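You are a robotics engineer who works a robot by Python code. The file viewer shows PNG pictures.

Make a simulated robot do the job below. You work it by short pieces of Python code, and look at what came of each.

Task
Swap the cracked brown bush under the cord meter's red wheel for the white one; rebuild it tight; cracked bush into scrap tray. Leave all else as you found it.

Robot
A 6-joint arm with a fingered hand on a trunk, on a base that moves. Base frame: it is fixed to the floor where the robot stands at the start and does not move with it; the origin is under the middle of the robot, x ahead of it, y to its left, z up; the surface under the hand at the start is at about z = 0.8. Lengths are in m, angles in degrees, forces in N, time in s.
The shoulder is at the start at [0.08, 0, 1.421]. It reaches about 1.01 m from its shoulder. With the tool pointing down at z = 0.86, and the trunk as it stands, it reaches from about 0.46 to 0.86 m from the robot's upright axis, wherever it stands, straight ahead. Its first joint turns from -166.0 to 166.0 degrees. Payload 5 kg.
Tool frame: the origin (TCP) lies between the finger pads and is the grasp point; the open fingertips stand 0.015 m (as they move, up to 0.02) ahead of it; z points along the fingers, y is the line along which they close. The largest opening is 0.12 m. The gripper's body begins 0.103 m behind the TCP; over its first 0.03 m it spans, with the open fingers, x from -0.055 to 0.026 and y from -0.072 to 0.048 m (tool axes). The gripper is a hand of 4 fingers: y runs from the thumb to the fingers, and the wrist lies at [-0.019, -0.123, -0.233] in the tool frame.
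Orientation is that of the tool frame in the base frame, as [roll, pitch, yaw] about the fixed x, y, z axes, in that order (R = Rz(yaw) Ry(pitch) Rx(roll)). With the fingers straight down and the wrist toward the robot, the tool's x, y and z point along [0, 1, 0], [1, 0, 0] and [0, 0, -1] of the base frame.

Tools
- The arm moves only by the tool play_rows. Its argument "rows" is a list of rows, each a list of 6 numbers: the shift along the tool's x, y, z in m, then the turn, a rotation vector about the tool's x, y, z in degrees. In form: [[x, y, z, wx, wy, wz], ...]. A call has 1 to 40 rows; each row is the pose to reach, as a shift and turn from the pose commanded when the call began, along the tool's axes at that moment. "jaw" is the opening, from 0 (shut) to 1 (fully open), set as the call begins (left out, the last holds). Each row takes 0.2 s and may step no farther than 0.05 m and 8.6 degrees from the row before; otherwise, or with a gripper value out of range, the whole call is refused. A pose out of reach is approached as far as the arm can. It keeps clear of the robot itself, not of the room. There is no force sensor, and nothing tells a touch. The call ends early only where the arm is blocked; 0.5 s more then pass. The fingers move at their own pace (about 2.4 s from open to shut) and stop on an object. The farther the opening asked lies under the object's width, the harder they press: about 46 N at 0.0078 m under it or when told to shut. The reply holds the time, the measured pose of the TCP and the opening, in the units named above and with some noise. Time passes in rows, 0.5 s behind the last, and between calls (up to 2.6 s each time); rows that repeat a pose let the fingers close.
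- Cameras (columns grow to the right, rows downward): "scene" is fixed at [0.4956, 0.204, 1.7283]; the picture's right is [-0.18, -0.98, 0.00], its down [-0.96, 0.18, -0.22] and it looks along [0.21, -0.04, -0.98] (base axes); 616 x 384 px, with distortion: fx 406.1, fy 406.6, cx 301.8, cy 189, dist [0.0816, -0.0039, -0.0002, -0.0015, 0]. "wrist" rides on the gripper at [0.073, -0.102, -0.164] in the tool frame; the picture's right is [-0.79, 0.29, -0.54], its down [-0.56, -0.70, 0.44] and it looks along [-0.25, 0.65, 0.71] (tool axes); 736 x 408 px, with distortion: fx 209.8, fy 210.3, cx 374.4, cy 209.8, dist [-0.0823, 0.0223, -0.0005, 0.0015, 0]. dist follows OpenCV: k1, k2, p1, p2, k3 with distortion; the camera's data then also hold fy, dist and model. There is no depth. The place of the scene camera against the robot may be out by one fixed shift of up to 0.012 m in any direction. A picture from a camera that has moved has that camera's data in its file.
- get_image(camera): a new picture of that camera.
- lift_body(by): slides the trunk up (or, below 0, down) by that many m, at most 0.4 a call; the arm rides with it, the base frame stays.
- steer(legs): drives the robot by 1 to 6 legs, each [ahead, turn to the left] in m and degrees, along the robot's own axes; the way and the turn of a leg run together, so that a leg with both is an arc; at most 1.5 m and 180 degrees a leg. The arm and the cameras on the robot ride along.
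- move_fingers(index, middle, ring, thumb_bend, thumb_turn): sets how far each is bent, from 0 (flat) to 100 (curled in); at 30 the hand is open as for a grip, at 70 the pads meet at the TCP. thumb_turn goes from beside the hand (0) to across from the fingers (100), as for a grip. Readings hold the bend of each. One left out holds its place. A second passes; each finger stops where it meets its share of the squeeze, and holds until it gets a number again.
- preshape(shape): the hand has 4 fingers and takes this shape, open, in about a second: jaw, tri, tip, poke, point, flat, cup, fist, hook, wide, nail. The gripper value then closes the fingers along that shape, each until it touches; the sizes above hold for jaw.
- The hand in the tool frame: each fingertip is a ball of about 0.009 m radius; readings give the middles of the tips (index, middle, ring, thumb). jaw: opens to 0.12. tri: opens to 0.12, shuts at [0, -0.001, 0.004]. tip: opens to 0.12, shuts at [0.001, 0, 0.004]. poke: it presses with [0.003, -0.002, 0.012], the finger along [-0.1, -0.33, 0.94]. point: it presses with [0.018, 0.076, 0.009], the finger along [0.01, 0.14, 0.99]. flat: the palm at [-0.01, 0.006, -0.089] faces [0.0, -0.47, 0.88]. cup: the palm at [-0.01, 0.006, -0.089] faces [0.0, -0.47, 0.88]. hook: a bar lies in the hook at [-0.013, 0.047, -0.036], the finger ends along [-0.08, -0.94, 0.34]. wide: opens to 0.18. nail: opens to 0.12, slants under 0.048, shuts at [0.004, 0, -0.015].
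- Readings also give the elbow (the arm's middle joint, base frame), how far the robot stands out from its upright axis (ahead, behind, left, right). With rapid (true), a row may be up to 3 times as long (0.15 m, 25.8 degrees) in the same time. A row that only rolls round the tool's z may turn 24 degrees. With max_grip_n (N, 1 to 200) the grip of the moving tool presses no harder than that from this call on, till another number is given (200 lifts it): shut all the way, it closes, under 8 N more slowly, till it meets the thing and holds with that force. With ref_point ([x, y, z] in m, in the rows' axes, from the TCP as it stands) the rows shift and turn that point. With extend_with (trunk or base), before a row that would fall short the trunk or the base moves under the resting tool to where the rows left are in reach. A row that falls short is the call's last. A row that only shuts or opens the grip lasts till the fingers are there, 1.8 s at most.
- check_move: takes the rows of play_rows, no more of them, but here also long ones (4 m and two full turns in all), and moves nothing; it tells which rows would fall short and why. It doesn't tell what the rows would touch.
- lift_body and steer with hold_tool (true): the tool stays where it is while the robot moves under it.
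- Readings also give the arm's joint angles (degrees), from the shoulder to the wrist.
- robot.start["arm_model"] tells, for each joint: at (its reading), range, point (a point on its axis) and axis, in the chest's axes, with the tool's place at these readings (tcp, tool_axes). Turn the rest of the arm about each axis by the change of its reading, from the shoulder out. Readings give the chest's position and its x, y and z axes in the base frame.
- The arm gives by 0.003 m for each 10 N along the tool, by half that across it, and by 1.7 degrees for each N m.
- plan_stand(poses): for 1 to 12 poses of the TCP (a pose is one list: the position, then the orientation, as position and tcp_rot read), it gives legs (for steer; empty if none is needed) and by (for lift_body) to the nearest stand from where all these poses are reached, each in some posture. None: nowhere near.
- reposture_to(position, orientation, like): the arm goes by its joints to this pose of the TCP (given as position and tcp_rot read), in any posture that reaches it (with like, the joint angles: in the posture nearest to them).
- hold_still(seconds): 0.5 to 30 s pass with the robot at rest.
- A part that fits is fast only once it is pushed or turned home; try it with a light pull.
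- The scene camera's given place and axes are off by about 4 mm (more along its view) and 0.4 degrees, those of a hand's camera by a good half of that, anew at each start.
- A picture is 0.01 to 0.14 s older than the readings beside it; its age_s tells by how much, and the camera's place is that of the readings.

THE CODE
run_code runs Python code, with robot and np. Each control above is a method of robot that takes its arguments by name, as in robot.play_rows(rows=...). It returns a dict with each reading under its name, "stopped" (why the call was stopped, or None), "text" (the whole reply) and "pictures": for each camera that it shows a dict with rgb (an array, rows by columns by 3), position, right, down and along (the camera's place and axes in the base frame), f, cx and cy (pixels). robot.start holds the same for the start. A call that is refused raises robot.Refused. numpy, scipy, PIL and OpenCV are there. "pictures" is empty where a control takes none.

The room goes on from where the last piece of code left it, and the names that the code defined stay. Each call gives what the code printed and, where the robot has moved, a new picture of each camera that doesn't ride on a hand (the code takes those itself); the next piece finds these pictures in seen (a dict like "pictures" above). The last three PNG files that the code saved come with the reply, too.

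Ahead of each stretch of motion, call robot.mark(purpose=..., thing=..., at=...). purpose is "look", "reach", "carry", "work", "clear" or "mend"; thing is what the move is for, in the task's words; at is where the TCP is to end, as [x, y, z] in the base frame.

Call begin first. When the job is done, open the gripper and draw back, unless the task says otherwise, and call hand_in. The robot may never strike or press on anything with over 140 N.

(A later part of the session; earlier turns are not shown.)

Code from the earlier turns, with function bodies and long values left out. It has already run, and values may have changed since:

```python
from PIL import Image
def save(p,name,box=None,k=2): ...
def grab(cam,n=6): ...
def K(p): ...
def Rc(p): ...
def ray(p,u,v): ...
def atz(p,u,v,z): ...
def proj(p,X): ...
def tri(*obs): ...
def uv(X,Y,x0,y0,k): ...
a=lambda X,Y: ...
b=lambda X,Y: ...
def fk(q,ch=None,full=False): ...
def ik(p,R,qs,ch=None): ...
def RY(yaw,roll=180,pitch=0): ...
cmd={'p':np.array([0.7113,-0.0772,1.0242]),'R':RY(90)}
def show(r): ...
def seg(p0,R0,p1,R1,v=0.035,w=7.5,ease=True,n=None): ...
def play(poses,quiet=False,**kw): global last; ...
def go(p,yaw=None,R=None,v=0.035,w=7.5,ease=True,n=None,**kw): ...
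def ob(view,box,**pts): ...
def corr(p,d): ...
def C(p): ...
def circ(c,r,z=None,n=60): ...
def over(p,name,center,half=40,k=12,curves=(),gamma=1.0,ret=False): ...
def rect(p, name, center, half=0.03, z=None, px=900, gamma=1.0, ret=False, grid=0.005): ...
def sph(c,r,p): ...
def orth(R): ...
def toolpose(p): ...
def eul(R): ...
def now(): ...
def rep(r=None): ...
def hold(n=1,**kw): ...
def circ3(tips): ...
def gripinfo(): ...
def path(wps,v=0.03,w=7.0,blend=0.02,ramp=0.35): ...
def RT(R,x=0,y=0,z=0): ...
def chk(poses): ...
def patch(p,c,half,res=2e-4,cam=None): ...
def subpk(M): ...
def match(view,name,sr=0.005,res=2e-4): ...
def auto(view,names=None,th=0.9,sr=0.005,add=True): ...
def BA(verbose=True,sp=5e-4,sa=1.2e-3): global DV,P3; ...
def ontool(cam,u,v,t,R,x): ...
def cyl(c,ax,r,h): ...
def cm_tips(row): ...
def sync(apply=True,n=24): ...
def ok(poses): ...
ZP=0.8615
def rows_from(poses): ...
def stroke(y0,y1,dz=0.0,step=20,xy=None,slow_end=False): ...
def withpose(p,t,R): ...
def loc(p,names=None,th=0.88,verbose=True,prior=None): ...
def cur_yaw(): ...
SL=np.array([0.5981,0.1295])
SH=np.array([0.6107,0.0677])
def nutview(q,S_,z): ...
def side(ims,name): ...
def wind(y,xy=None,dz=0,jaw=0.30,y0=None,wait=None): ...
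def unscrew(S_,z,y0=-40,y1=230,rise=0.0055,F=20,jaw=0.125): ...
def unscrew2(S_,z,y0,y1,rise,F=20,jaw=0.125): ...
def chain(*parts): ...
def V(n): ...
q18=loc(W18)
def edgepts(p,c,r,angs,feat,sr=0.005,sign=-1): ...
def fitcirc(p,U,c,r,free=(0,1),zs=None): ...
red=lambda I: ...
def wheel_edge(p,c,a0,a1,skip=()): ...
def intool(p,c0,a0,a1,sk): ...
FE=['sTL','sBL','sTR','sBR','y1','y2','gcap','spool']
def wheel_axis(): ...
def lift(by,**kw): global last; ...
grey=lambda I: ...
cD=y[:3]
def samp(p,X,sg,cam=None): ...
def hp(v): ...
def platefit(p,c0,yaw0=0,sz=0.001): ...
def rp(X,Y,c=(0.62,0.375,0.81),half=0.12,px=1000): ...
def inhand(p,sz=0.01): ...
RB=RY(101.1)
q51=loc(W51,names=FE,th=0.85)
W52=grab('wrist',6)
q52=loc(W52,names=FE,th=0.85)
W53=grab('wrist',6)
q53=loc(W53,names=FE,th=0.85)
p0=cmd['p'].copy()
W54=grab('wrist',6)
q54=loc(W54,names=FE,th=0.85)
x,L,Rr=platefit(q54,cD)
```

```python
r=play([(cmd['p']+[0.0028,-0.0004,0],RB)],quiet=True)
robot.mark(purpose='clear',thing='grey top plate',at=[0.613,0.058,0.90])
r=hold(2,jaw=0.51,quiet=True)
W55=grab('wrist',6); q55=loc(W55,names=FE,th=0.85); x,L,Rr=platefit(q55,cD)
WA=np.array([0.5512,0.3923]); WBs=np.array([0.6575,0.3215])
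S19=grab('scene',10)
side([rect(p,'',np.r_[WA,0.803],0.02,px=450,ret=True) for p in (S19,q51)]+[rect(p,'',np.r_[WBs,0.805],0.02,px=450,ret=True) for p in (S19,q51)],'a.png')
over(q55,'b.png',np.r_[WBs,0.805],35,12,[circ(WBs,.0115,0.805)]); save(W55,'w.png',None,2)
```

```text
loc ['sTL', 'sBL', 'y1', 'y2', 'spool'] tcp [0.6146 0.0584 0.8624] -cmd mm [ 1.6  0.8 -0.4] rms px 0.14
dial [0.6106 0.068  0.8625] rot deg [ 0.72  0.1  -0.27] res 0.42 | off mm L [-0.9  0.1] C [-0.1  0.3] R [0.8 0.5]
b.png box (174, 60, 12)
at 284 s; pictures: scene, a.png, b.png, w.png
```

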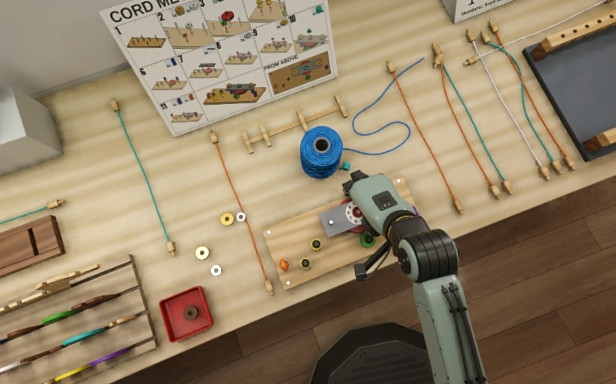

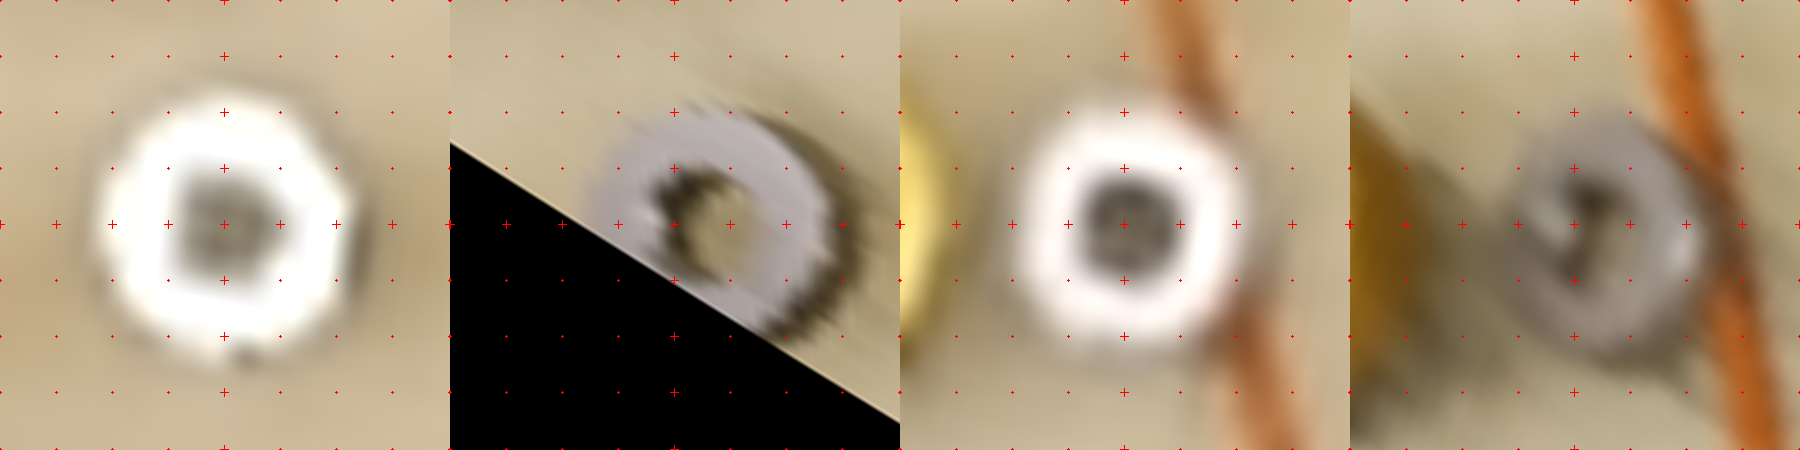

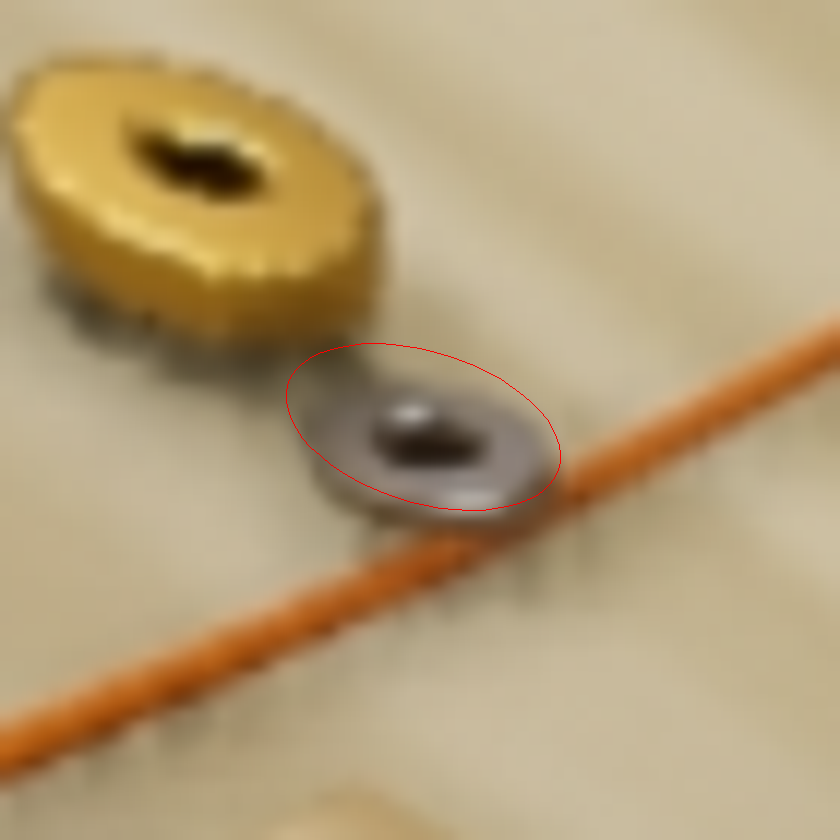

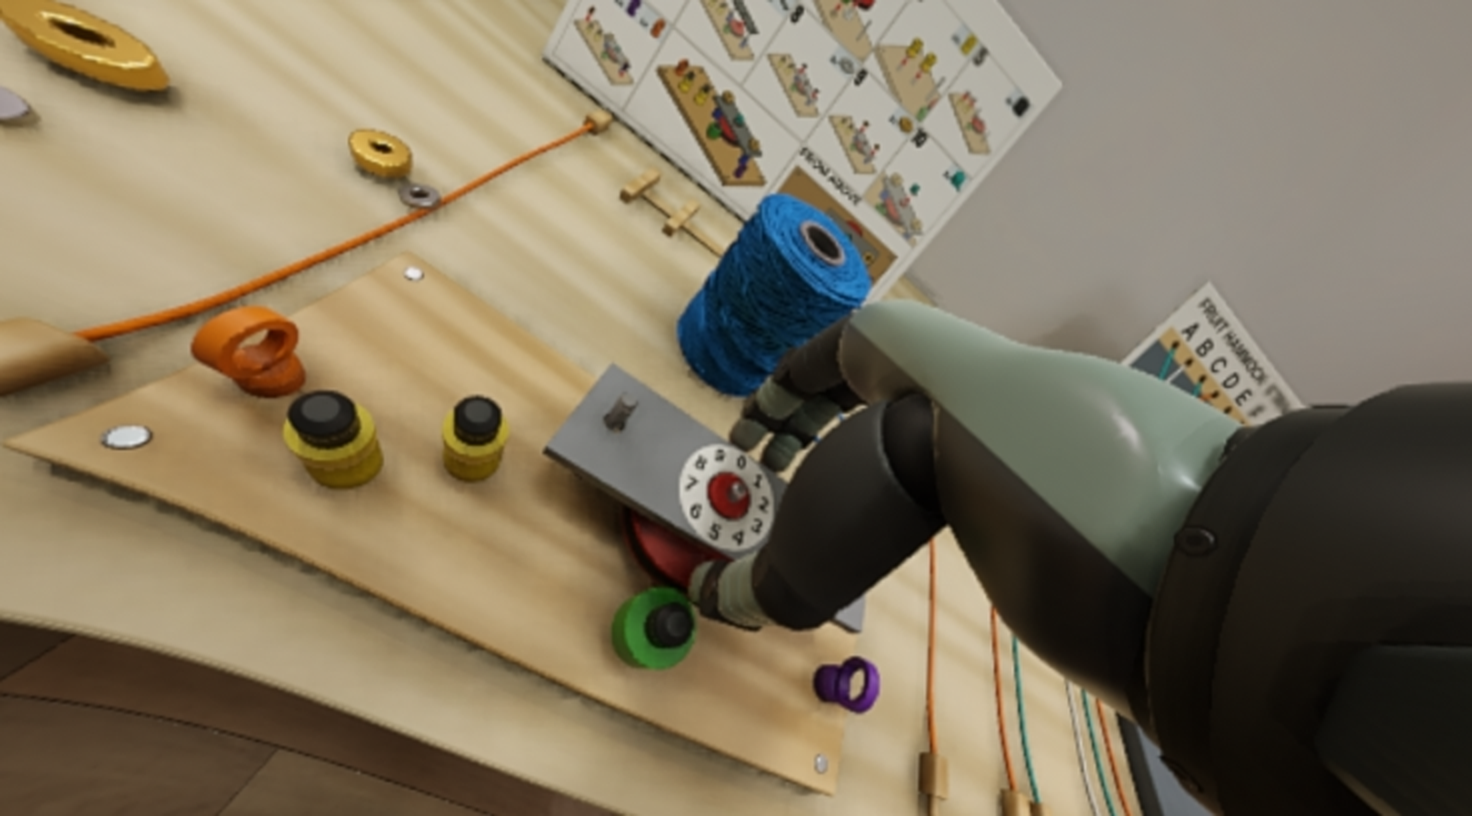

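```python
ZT=0.7997
ps=path([([0.613,0.058,0.90],RB),([0.60,0.11,0.915],RY(98))],v=0.025,w=7,blend=0.012); assert ok(ps)
r=play(ps,quiet=True)
R76=RY(76); AG=np.r_[WA,0.7937]-R76@np.array([0.0037,-0.0008,0])
robot.mark(purpose='mend',thing='first fallen washer',at=list(map(float,AG)))
r=robot.preshape(shape='nail'); last=r
ps=path([([0.57,0.29,0.90],RY(84)),([0.551,0.383,0.86],R76),([*AG[:2],0.835],R76),([*AG[:2],0.804],R76)],v=0.028,w=7,blend=0.012); assert ok(ps+[(AG,R76)])
r=play(ps,jaw=0.28); rep()
W56=grab('wrist',6); t,R=toolpose(W56); tb=t+np.array(last['fingertips'])@R.T
over(W56,'a.png',np.r_[WA,0.802],50,9,[circ(WA,.0115,0.802)]+[sph(tb[i],.009,W56) for i in (0,3)],gamma=0.8); save(W56,'w.png',None,1.5)
```

```text
t 290.7 stop None pos [0.5511, 0.3877, 0.8059] rot [179.9, 0.0, 75.9] w 0.0334 bend [70.0, 93.0, 95.0, 48.0, 100.0] 
  tips [[0.0032, 0.0261, -0.0152], [-0.0122, -0.0037, -0.0554], [-0.0327, -0.0086, -0.0659], [0.003, -0.0273, -0.0165]] 
  q [-49.0, 23.7, 0.0, 57.0, -35.8, -66.6, 73.5] chest [-0.0, -0.0002, 1.4879] cmd [0.5511 0.3885 0.804 ]
  camTCP [0.5525 0.3886 0.8028] [-179.99    0.12   76.01] err mm [ 1.4  0.1 -1.2]
a.png box (319, 201, 9)
at 291 s; pictures: scene, a.png, w.png
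```

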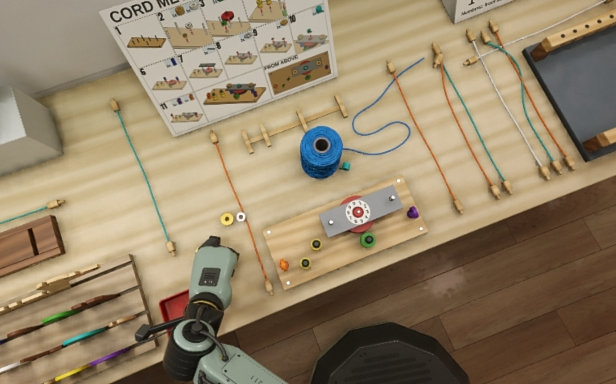

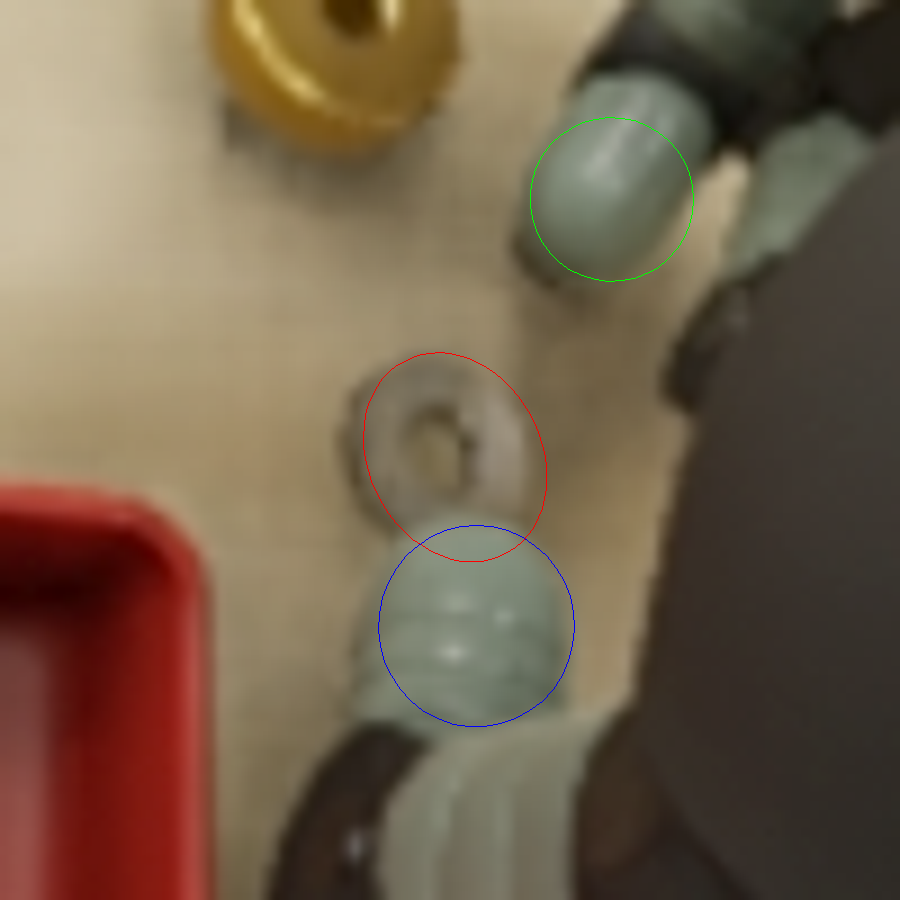

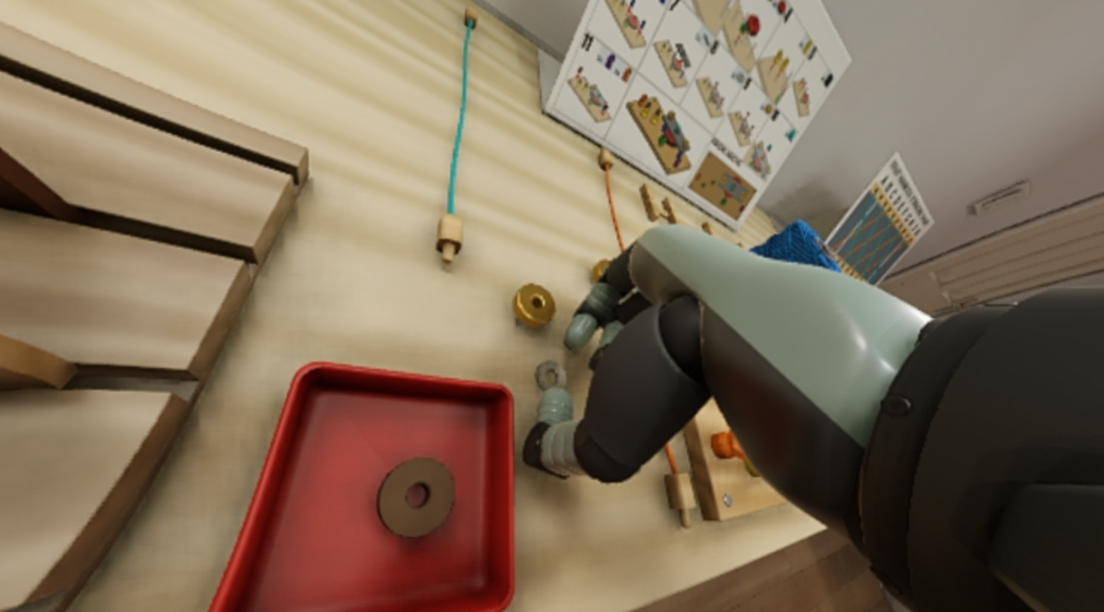

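```python
p1=cmd['p']+R76@np.array([0.001,0.0003,0])
r=play([(np.r_[p1[:2],z],R76) for z in (0.800,0.7965,0.7937)]); rep()
r=hold(3,jaw=0.0,max_grip_n=5); rep()
W57=grab('wrist',5); t,R=toolpose(W57); tb=t+np.array(last['fingertips'])@R.T
over(W57,'a.png',t+R@[0.003,0,-0.006],35,13,[sph(tb[i],.009,W57) for i in (0,3)],gamma=0.7)
```

```text
t 291.6 stop None pos [0.5537, 0.3905, 0.7945] rot [179.8, -0.1, 75.9] w 0.0337 bend [71.0, 93.0, 95.0, 48.0, 100.0] 
  tips [[0.0032, 0.0261, -0.0152], [-0.0122, -0.0037, -0.0554], [-0.0327, -0.0086, -0.0659], [0.003, -0.0273, -0.0165]] 
  q [-49.0, 24.8, 0.0, 53.5, -36.5, -64.5, 75.2] chest [0.0003, 0.0001, 1.4878] cmd [0.5516 0.3894 0.7937]
  camTCP [0.5533 0.3905 0.793 ] [-179.98   -0.03   75.95] err mm [ 1.7  1.1 -0.7]
t 293.7 stop None pos [0.5525, 0.3899, 0.7937] rot [179.8, -0.1, 75.9] w 0.015 bend [73.0, 99.0, 100.0, 48.0, 100.0] 
  tips [[0.0056, 0.0151, -0.0144], [-0.0115, -0.0048, -0.066], [-0.0328, -0.0066, -0.0747], [0.0032, -0.02, -0.0167]] 
  q [-49.0, 24.7, 0.0, 53.7, -36.4, -64.6, 75.1] chest [0.0002, -0.0002, 1.4878] cmd [0.5516 0.3894 0.7937]
  camTCP [0.5532 0.3895 0.7942] [-179.95   -0.01   75.92] err mm [1.6 0.1 0.5]
a.png box (339, 212, 13)
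at 294 s; pictures: scene, a.png
```

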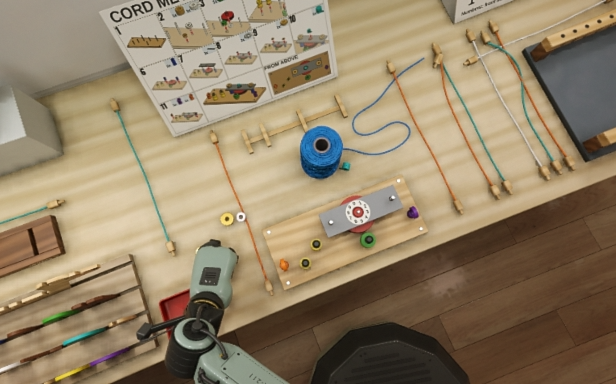

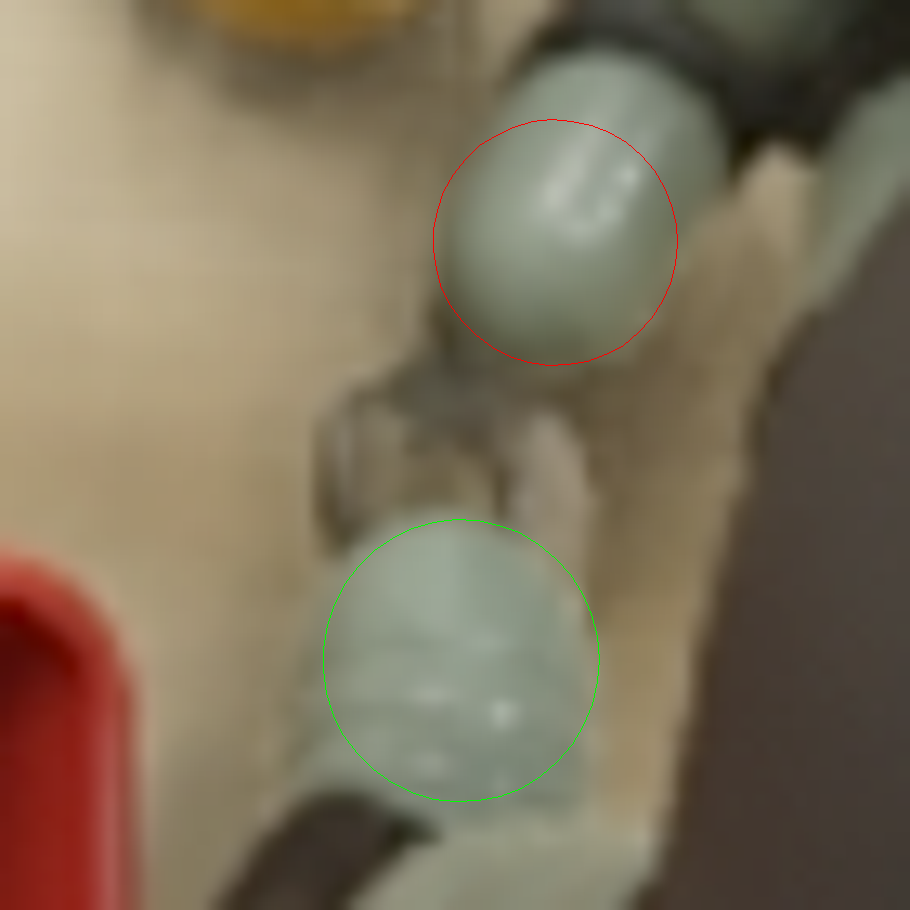

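```python
robot.mark(purpose='carry',thing='washer onto the left stud',at=[*map(float,SL),0.868])
r=play([(np.r_[p1[:2],z],R76) for z in (0.796,0.801,0.808,0.816)]); rep()
W58=grab('wrist',6); t,R=toolpose(W58); tb=t+np.array(last['fingertips'])@R.T; cw_=t+R@[0.004,-0.0025,-0.006]
side([over(p,'',toolpose(p)[0]+toolpose(p)[1]@[0.003,0,-0.006],30,13,cv,gamma=0.7,ret=True) for p,cv in ((W57,[]),(W58,[circ(cw_,.011),circ(cw_,.005)]))],'a.png')
```

```text
t 294.9 stop None pos [0.5513, 0.3883, 0.8163] rot [179.9, -0.1, 75.9] w 0.0144 bend [73.0, 99.0, 100.0, 48.0, 100.0] 
  tips [[0.0038, 0.0144, -0.0143], [-0.0121, -0.0036, -0.0667], [-0.0328, -0.0059, -0.0756], [0.0032, -0.02, -0.0167]] 
  q [-49.0, 23.4, 0.0, 59.7, -35.2, -68.4, 72.2] chest [0.0004, -0.0, 1.4877] cmd [0.5516 0.3894 0.816 ]
  camTCP [0.5527 0.3902 0.8145] [-179.89    0.03   75.97] err mm [ 1.1  0.8 -1.5]
 box (344, 217, 13)
 box (344, 217, 13)
at 295 s; pictures: scene, a.png
```

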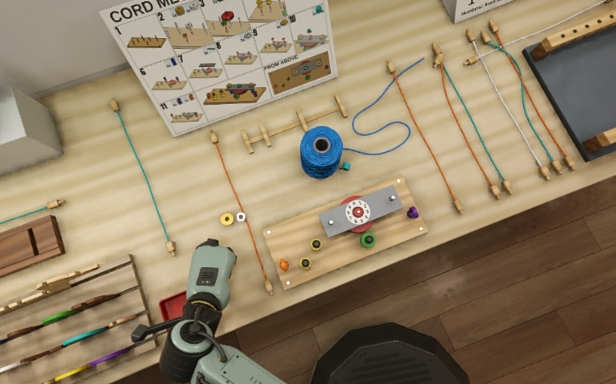

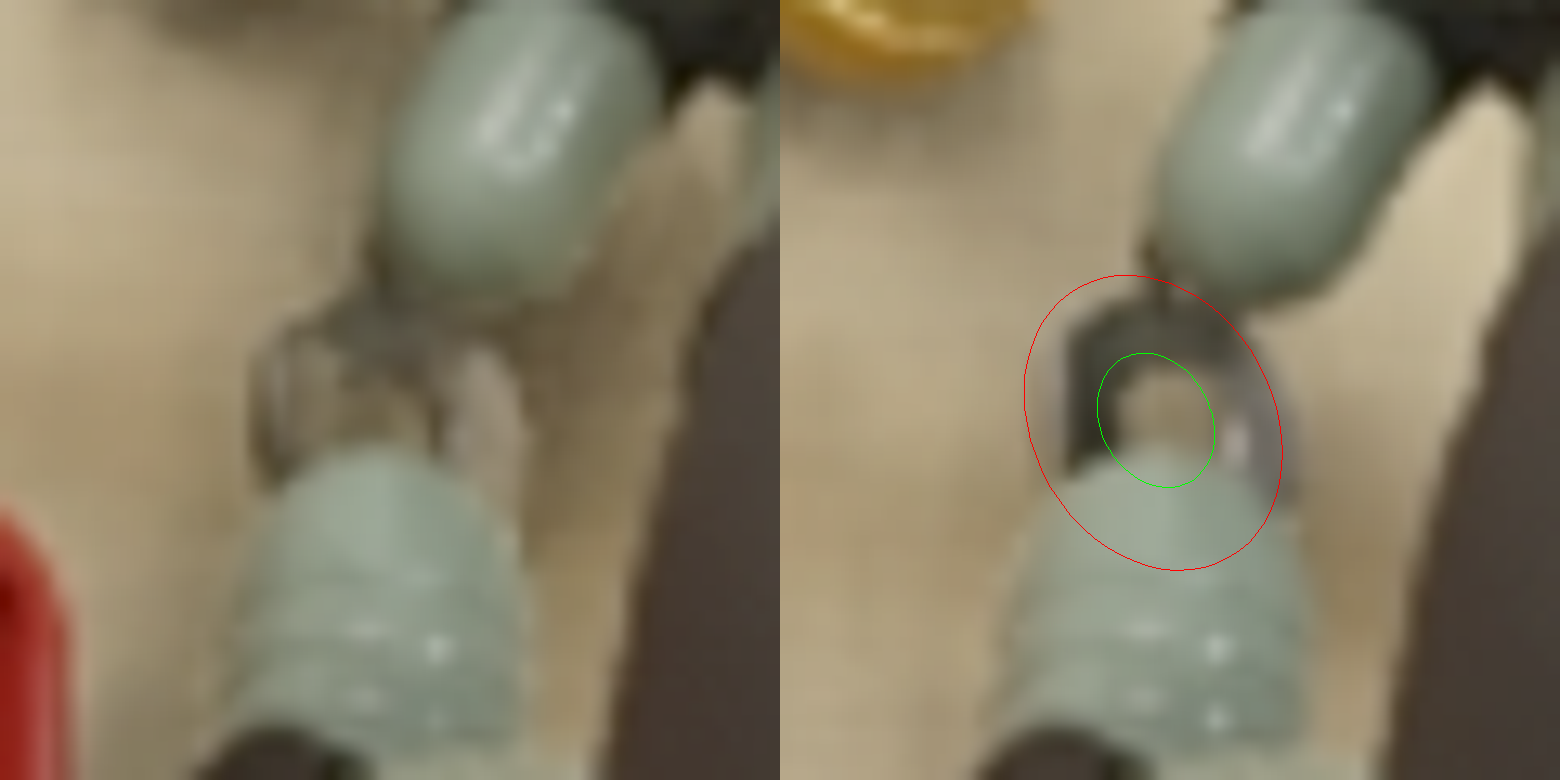

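```python
import inspect
print(cmd)
S=grab('scene',3); W=grab('wrist',3)
save(S['rgb'],'S.png') if False else None
```

```text
{'p': array([0.5516, 0.3894, 0.816 ]), 'R': array([[ 0.2419,  0.9703,  0.    ],
       [ 0.9703, -0.2419, -0.    ],
       [ 0.    ,  0.    , -1.    ]])}
at 295 s; pictures: none, as the robot has not moved
```

```python
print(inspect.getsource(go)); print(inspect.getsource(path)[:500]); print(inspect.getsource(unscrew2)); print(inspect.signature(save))
Image.fromarray(S['rgb']).resize((1232,768),Image.BICUBIC).save('S.png')
Image.fromarray(W['rgb']).resize((1472,816),Image.BICUBIC).save('W.png')
print({k:v for k,v in last.items() if k not in('pictures','text')})
```

```text
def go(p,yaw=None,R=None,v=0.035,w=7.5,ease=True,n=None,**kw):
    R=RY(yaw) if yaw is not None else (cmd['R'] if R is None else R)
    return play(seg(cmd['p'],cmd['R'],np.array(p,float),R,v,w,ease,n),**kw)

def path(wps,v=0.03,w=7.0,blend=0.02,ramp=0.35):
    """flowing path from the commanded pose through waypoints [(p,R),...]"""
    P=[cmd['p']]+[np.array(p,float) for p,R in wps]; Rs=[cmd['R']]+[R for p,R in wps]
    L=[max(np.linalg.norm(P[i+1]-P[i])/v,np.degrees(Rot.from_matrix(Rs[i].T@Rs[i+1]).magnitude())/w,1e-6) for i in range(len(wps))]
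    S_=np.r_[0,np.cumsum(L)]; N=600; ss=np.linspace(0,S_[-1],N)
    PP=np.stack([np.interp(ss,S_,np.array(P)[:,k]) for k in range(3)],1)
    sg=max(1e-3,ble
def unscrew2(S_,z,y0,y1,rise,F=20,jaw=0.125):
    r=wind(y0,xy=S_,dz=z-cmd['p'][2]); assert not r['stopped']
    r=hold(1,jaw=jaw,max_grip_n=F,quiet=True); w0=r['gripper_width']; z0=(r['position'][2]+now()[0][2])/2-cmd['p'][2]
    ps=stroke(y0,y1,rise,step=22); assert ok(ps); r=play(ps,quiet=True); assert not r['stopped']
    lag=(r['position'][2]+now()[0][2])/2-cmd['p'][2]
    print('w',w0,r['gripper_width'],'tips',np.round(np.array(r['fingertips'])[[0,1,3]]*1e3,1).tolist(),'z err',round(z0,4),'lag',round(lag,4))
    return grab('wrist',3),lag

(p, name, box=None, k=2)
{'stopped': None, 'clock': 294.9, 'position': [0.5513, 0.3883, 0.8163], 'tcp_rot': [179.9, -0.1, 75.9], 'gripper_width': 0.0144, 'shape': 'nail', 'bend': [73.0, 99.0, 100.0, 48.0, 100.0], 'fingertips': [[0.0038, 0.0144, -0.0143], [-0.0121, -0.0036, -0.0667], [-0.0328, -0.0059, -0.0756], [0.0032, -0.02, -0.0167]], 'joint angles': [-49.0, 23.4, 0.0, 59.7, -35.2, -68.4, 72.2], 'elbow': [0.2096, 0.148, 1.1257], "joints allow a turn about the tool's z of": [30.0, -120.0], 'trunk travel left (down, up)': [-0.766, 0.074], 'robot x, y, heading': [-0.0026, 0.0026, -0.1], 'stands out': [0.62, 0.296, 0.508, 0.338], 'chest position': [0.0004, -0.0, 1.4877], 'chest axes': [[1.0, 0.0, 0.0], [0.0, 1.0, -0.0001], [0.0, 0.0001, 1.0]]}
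at 295 s; pictures: S.png, W.png
```

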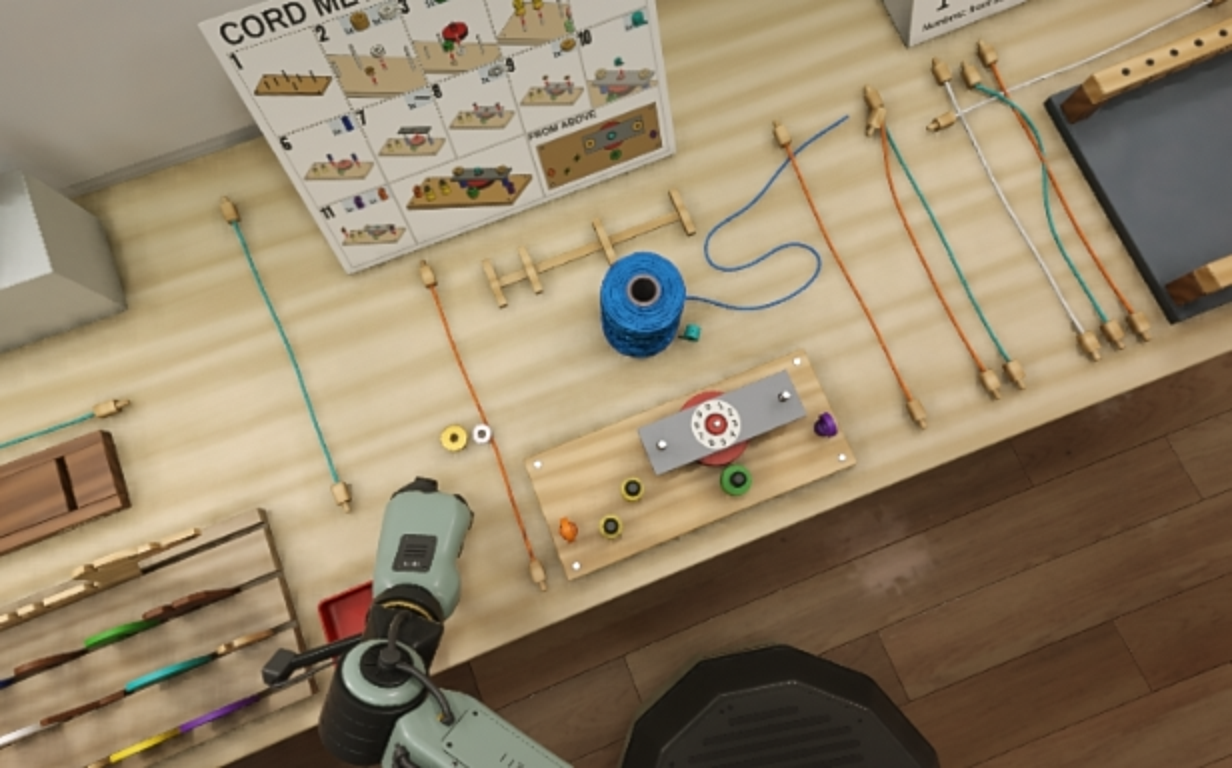

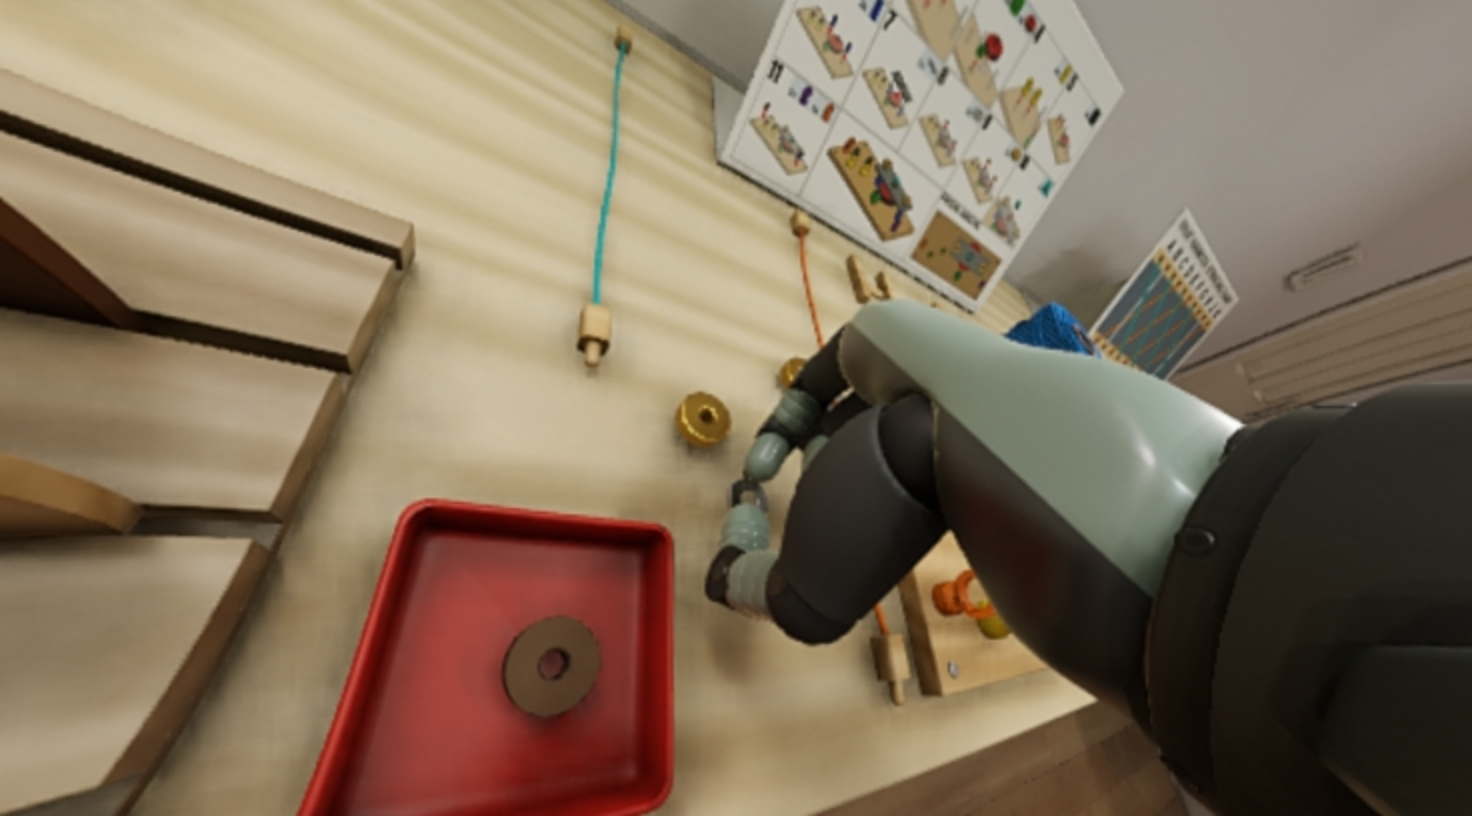

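```python
R101=RY(101)
cw=np.array([0.003,-0.003,-0.006])
tgt=np.r_[SL,0.894]-R101@cw
print(tgt)
robot.mark(purpose='carry',thing='washer onto the left stud',at=[float(v) for v in tgt])
lift(0.011)
ps=path([((0.553,0.385,0.90),R76),((tgt[0]-0.003,tgt[1]+0.02,0.906),R101),(tgt,R101)],v=0.03,blend=0.03)
assert ok(ps); play(ps); 
W=grab('wrist',5); q=loc(W); t,R=toolpose(q); rep()
wc=t+R@cw; print('washer',wc,'SL',SL)
side([over(q,'',wc,30,14,[circ(wc,.011),circ(wc,.00525),circ(SL,.004,0.8815),circ(SL,.004,ZP)],gamma=0.7,ret=True),over(q,'',wc,30,14,[],gamma=0.7,ret=True)],'a.png')
Image.fromarray(W['rgb']).resize((1472,816),Image.BICUBIC).save('W.png')
print(last['fingertips'],last['gripper_width'])
```

```text
[0.6016 0.1271 0.888 ]
t 295.7 stop None pos [0.5526, 0.3883, 0.8265] rot [179.9, 0.0, 75.9] w 0.0144 bend [73.0, 99.0, 100.0, 48.0, 100.0] 
  tips [[0.0038, 0.0144, -0.0143], [-0.0121, -0.0036, -0.0667], [-0.0328, -0.0059, -0.0756], [0.0032, -0.02, -0.0167]] 
  q [-48.9, 23.3, 0.0, 59.9, -35.2, -68.5, 72.0] chest [-0.0004, 0.0001, 1.4968] cmd [0.5516 0.3894 0.827 ]
t 299.2 stop None pos [0.6011, 0.1268, 0.8893] rot [-179.8, 0.0, 101.0] w 0.0133 bend [73.0, 98.0, 100.0, 48.0, 100.0] 
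  tips [[0.0038, 0.0144, -0.0143], [-0.0122, -0.0041, -0.0643], [-0.0332, -0.0066, -0.074], [0.003, -0.02, -0.0167]] 
  q [-11.7, 4.8, 0.0, 96.3, -0.4, -64.2, 0.8] chest [-0.0006, -0.0001, 1.4968] cmd [0.6016 0.1271 0.888 ]
loc ['sBL', 'y2'] tcp [0.6024 0.1276 0.8876] -cmd mm [ 0.8  0.5 -0.4] rms px 0.06
  camTCP [0.602  0.1285 0.8877] [-179.84    0.1   101.05] err mm [ 0.4  1.4 -0.3]
washer [0.5989 0.13   0.8936] SL [0.5981 0.1295]
 box (343, 219, 14)
 box (343, 219, 14)
[[0.0038, 0.0144, -0.0143], [-0.0122, -0.0041, -0.0643], [-0.0332, -0.0066, -0.074], [0.003, -0.02, -0.0167]] 0.0133
at 299 s; pictures: scene, a.png, W.png
```

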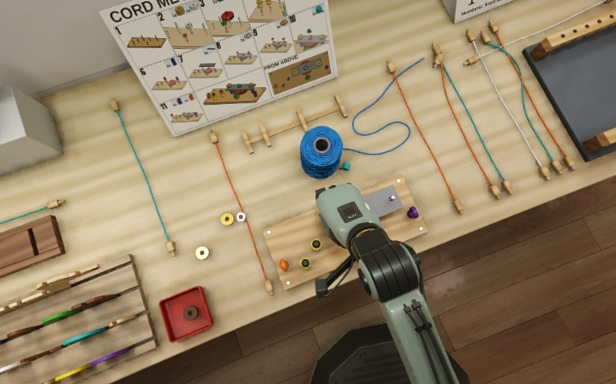

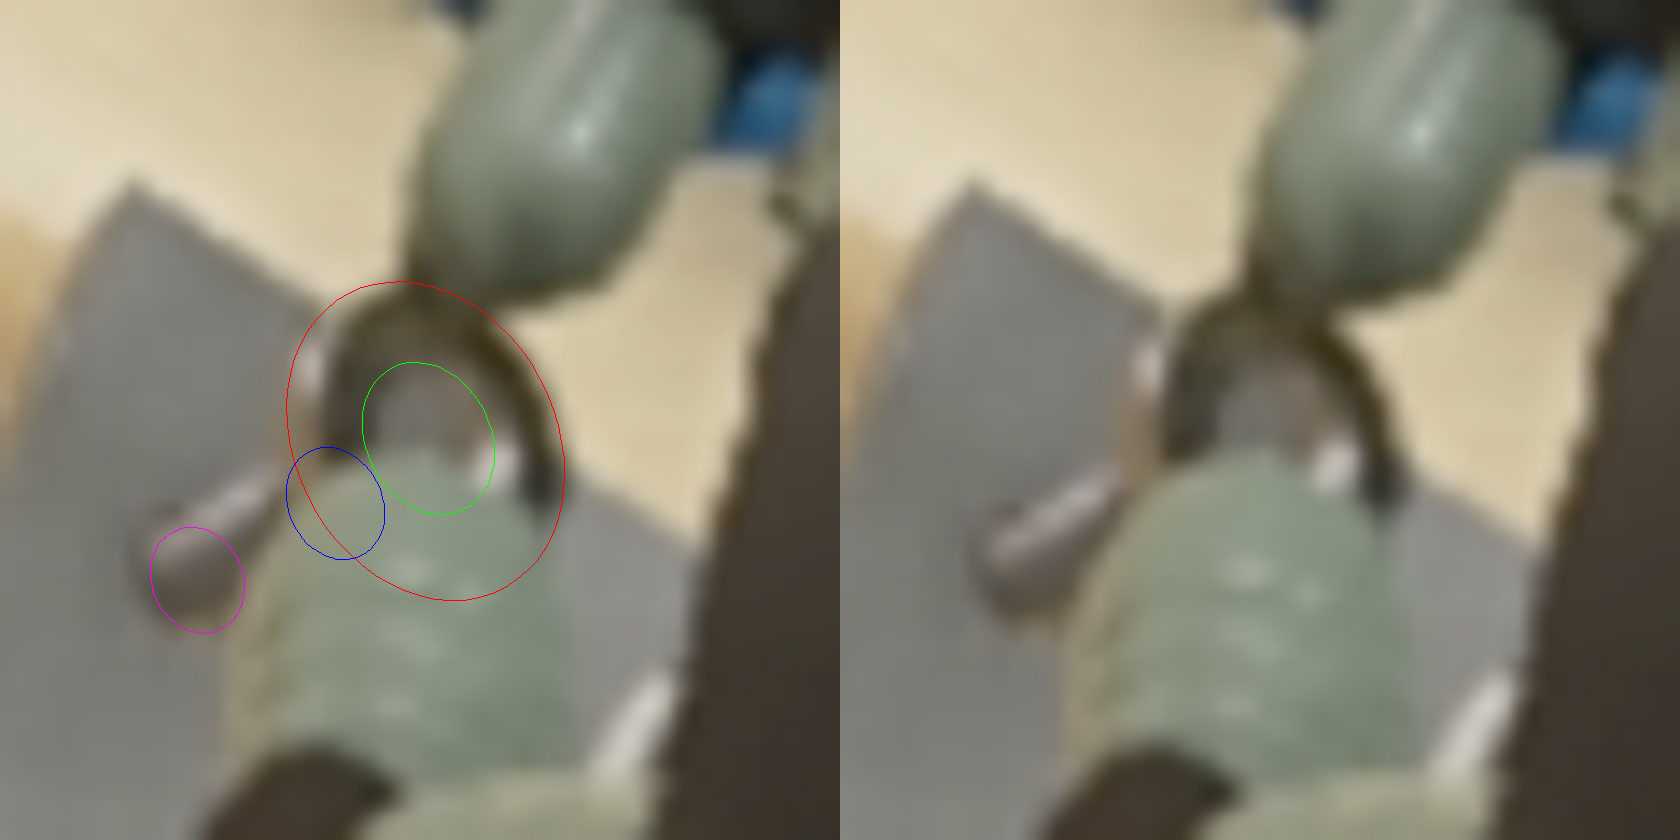

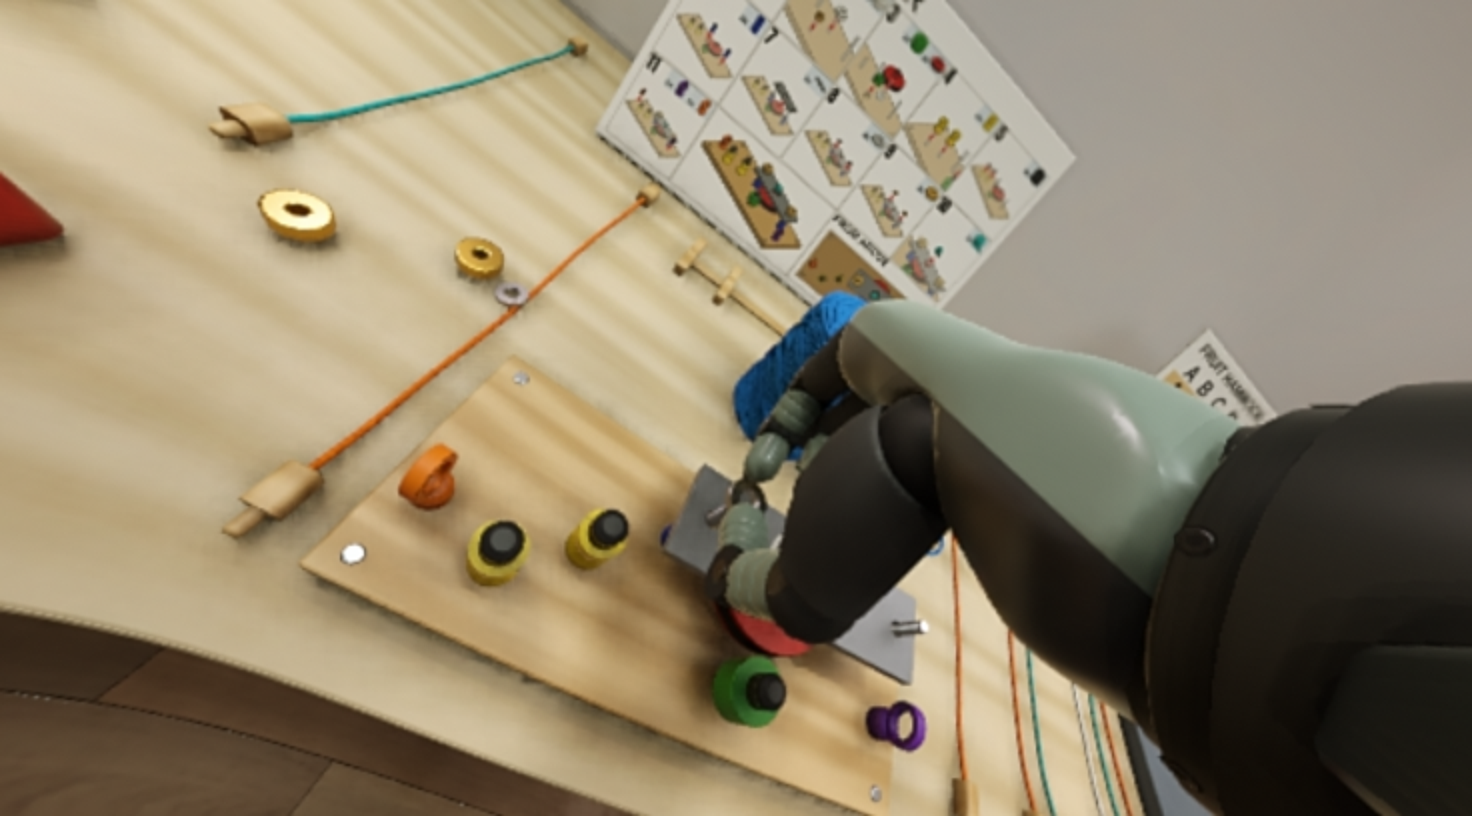

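```python
p=cmd['p']+[-0.0003,-0.0005,-0.016]
robot.mark(purpose='carry',thing='washer onto the left stud',at=[float(p[0]),float(p[1]),0.860])
go(p,n=5)
W=grab('wrist',5); q=loc(W); t,R=toolpose(q); rep()
wc=t+R@cw; print('washer',wc,'SL',SL)
side([over(q,'',wc,30,14,[circ(wc,.011),circ(wc,.00525),circ(SL,.004,0.8815),circ(SL,.004,ZP)],gamma=0.7,ret=True),over(q,'',wc,30,14,[],gamma=0.7,ret=True)],'a.png')
```

```text
t 300.7 stop None pos [0.6014, 0.1266, 0.8731] rot [-179.8, 0.0, 100.9] w 0.0134 bend [73.0, 97.0, 99.0, 48.0, 100.0] 
  tips [[0.005, 0.0148, -0.0139], [-0.013, -0.004, -0.0636], [-0.0326, -0.007, -0.0737], [0.003, -0.02, -0.0167]] 
  q [-11.7, 4.7, 0.0, 93.7, -0.5, -61.5, 0.8] chest [-0.0009, -0.0002, 1.4968] cmd [0.6013 0.1266 0.872 ]
loc ['sBL', 'y2'] tcp [0.6025 0.1268 0.8718] -cmd mm [ 1.2  0.2 -0.2] rms px 0.04
  camTCP [0.6034 0.1263 0.8719] [-179.88    0.19  100.88] err mm [ 2.1 -0.3 -0.1]
washer [0.599  0.1292 0.8778] SL [0.5981 0.1295]
 box (343, 219, 14)
 box (343, 219, 14)
at 301 s; pictures: scene, a.png
```

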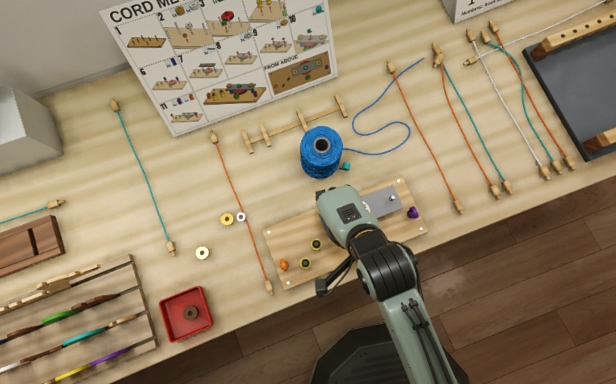

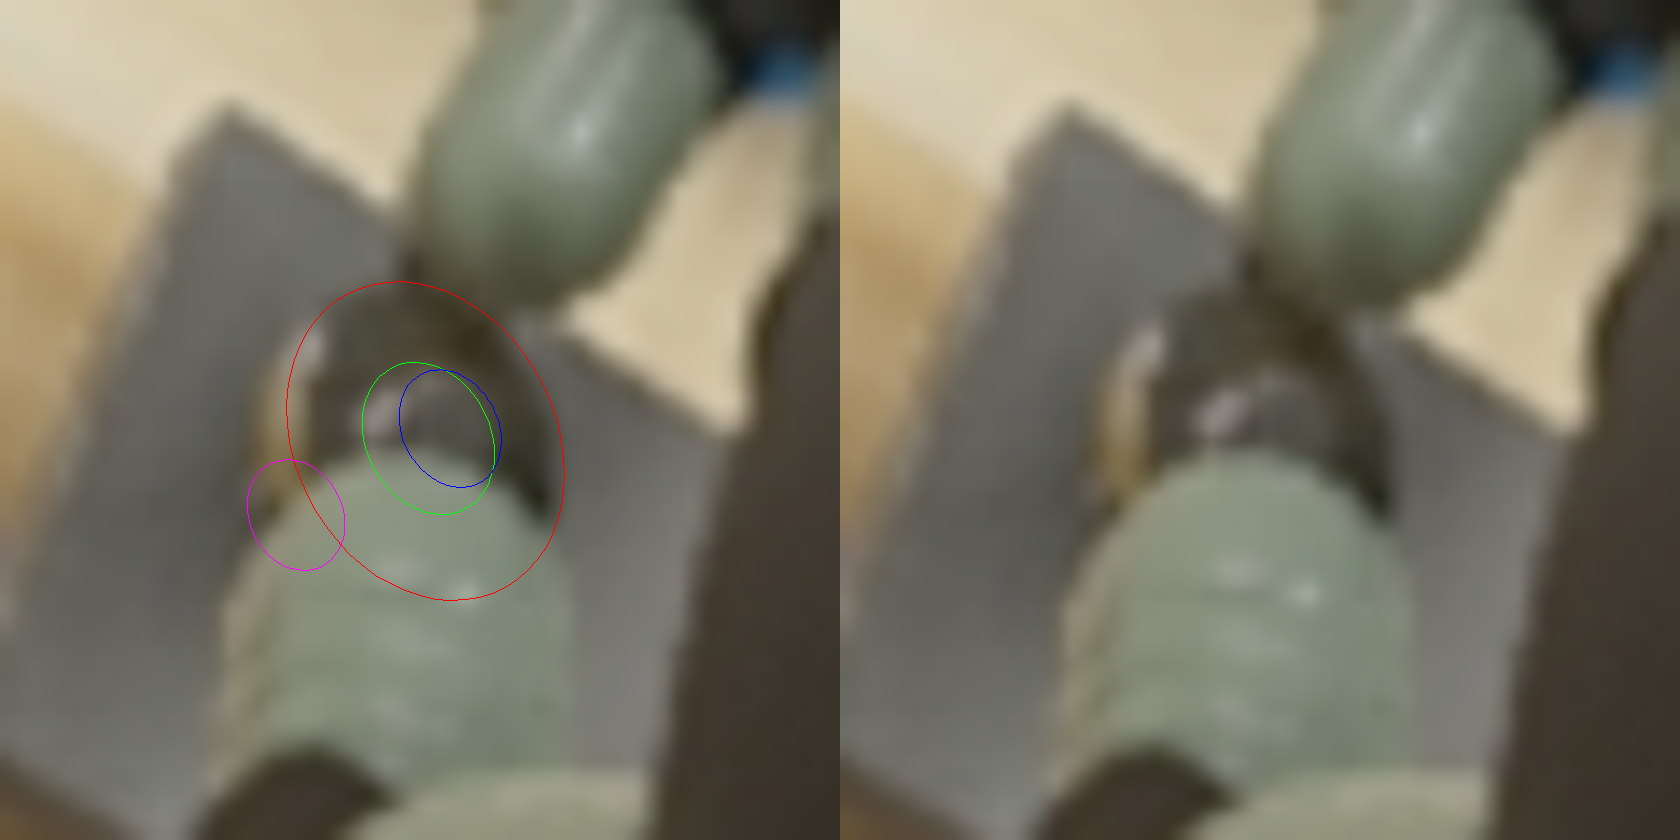

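```python
go(cmd['p']+[-0.0006,0.0003,-0.0125],n=4,quiet=True); rep()
robot.mark(purpose='clear',thing='washer on the left stud',at=[0.6007,0.127,0.90])
r=hold(2,jaw=0.24); print(r['gripper_width'])
W=grab('wrist',5); q=loc(W)
wc=np.r_[SL,ZP+0.0025]
side([over(q,'',wc,30,14,[circ(wc,.011),circ(SL,.004,0.8815)],gamma=0.7,ret=True),over(q,'',wc,30,14,[],gamma=0.7,ret=True)],'a.png')
S=grab('scene',6)
side([rect(S,'',(0.657,0.33,0.803),0.04,px=800,ret=True,grid=0.005),rect(q,'',(0.657,0.33,0.803),0.04,px=800,ret=True,grid=0.005)],'b.png')
```

```text
camTCP [0.6025 0.1273 0.86  ] [-179.83    0.13  100.99] err mm [1.8 0.4 0.5]
t 303.1 stop None pos [0.6017, 0.1263, 0.8593] rot [-179.8, 0.0, 100.9] w 0.0279 bend [71.0, 93.0, 95.0, 48.0, 100.0] 
  tips [[0.0042, 0.0238, -0.0142], [-0.0118, -0.0041, -0.0566], [-0.0329, -0.0075, -0.0657], [0.0025, -0.0248, -0.016]] 
  q [-11.7, 4.6, 0.0, 91.6, -0.6, -59.3, 0.9] chest [-0.0005, -0.0001, 1.4968] cmd [0.6007 0.1269 0.8595]
0.0279
loc ['sBL', 'y2'] tcp [0.6022 0.1272 0.859 ] -cmd mm [ 1.5  0.3 -0.5] rms px 0.16
 box (342, 220, 14)
 box (342, 220, 14)
at 303 s; pictures: scene, a.png, b.png
```

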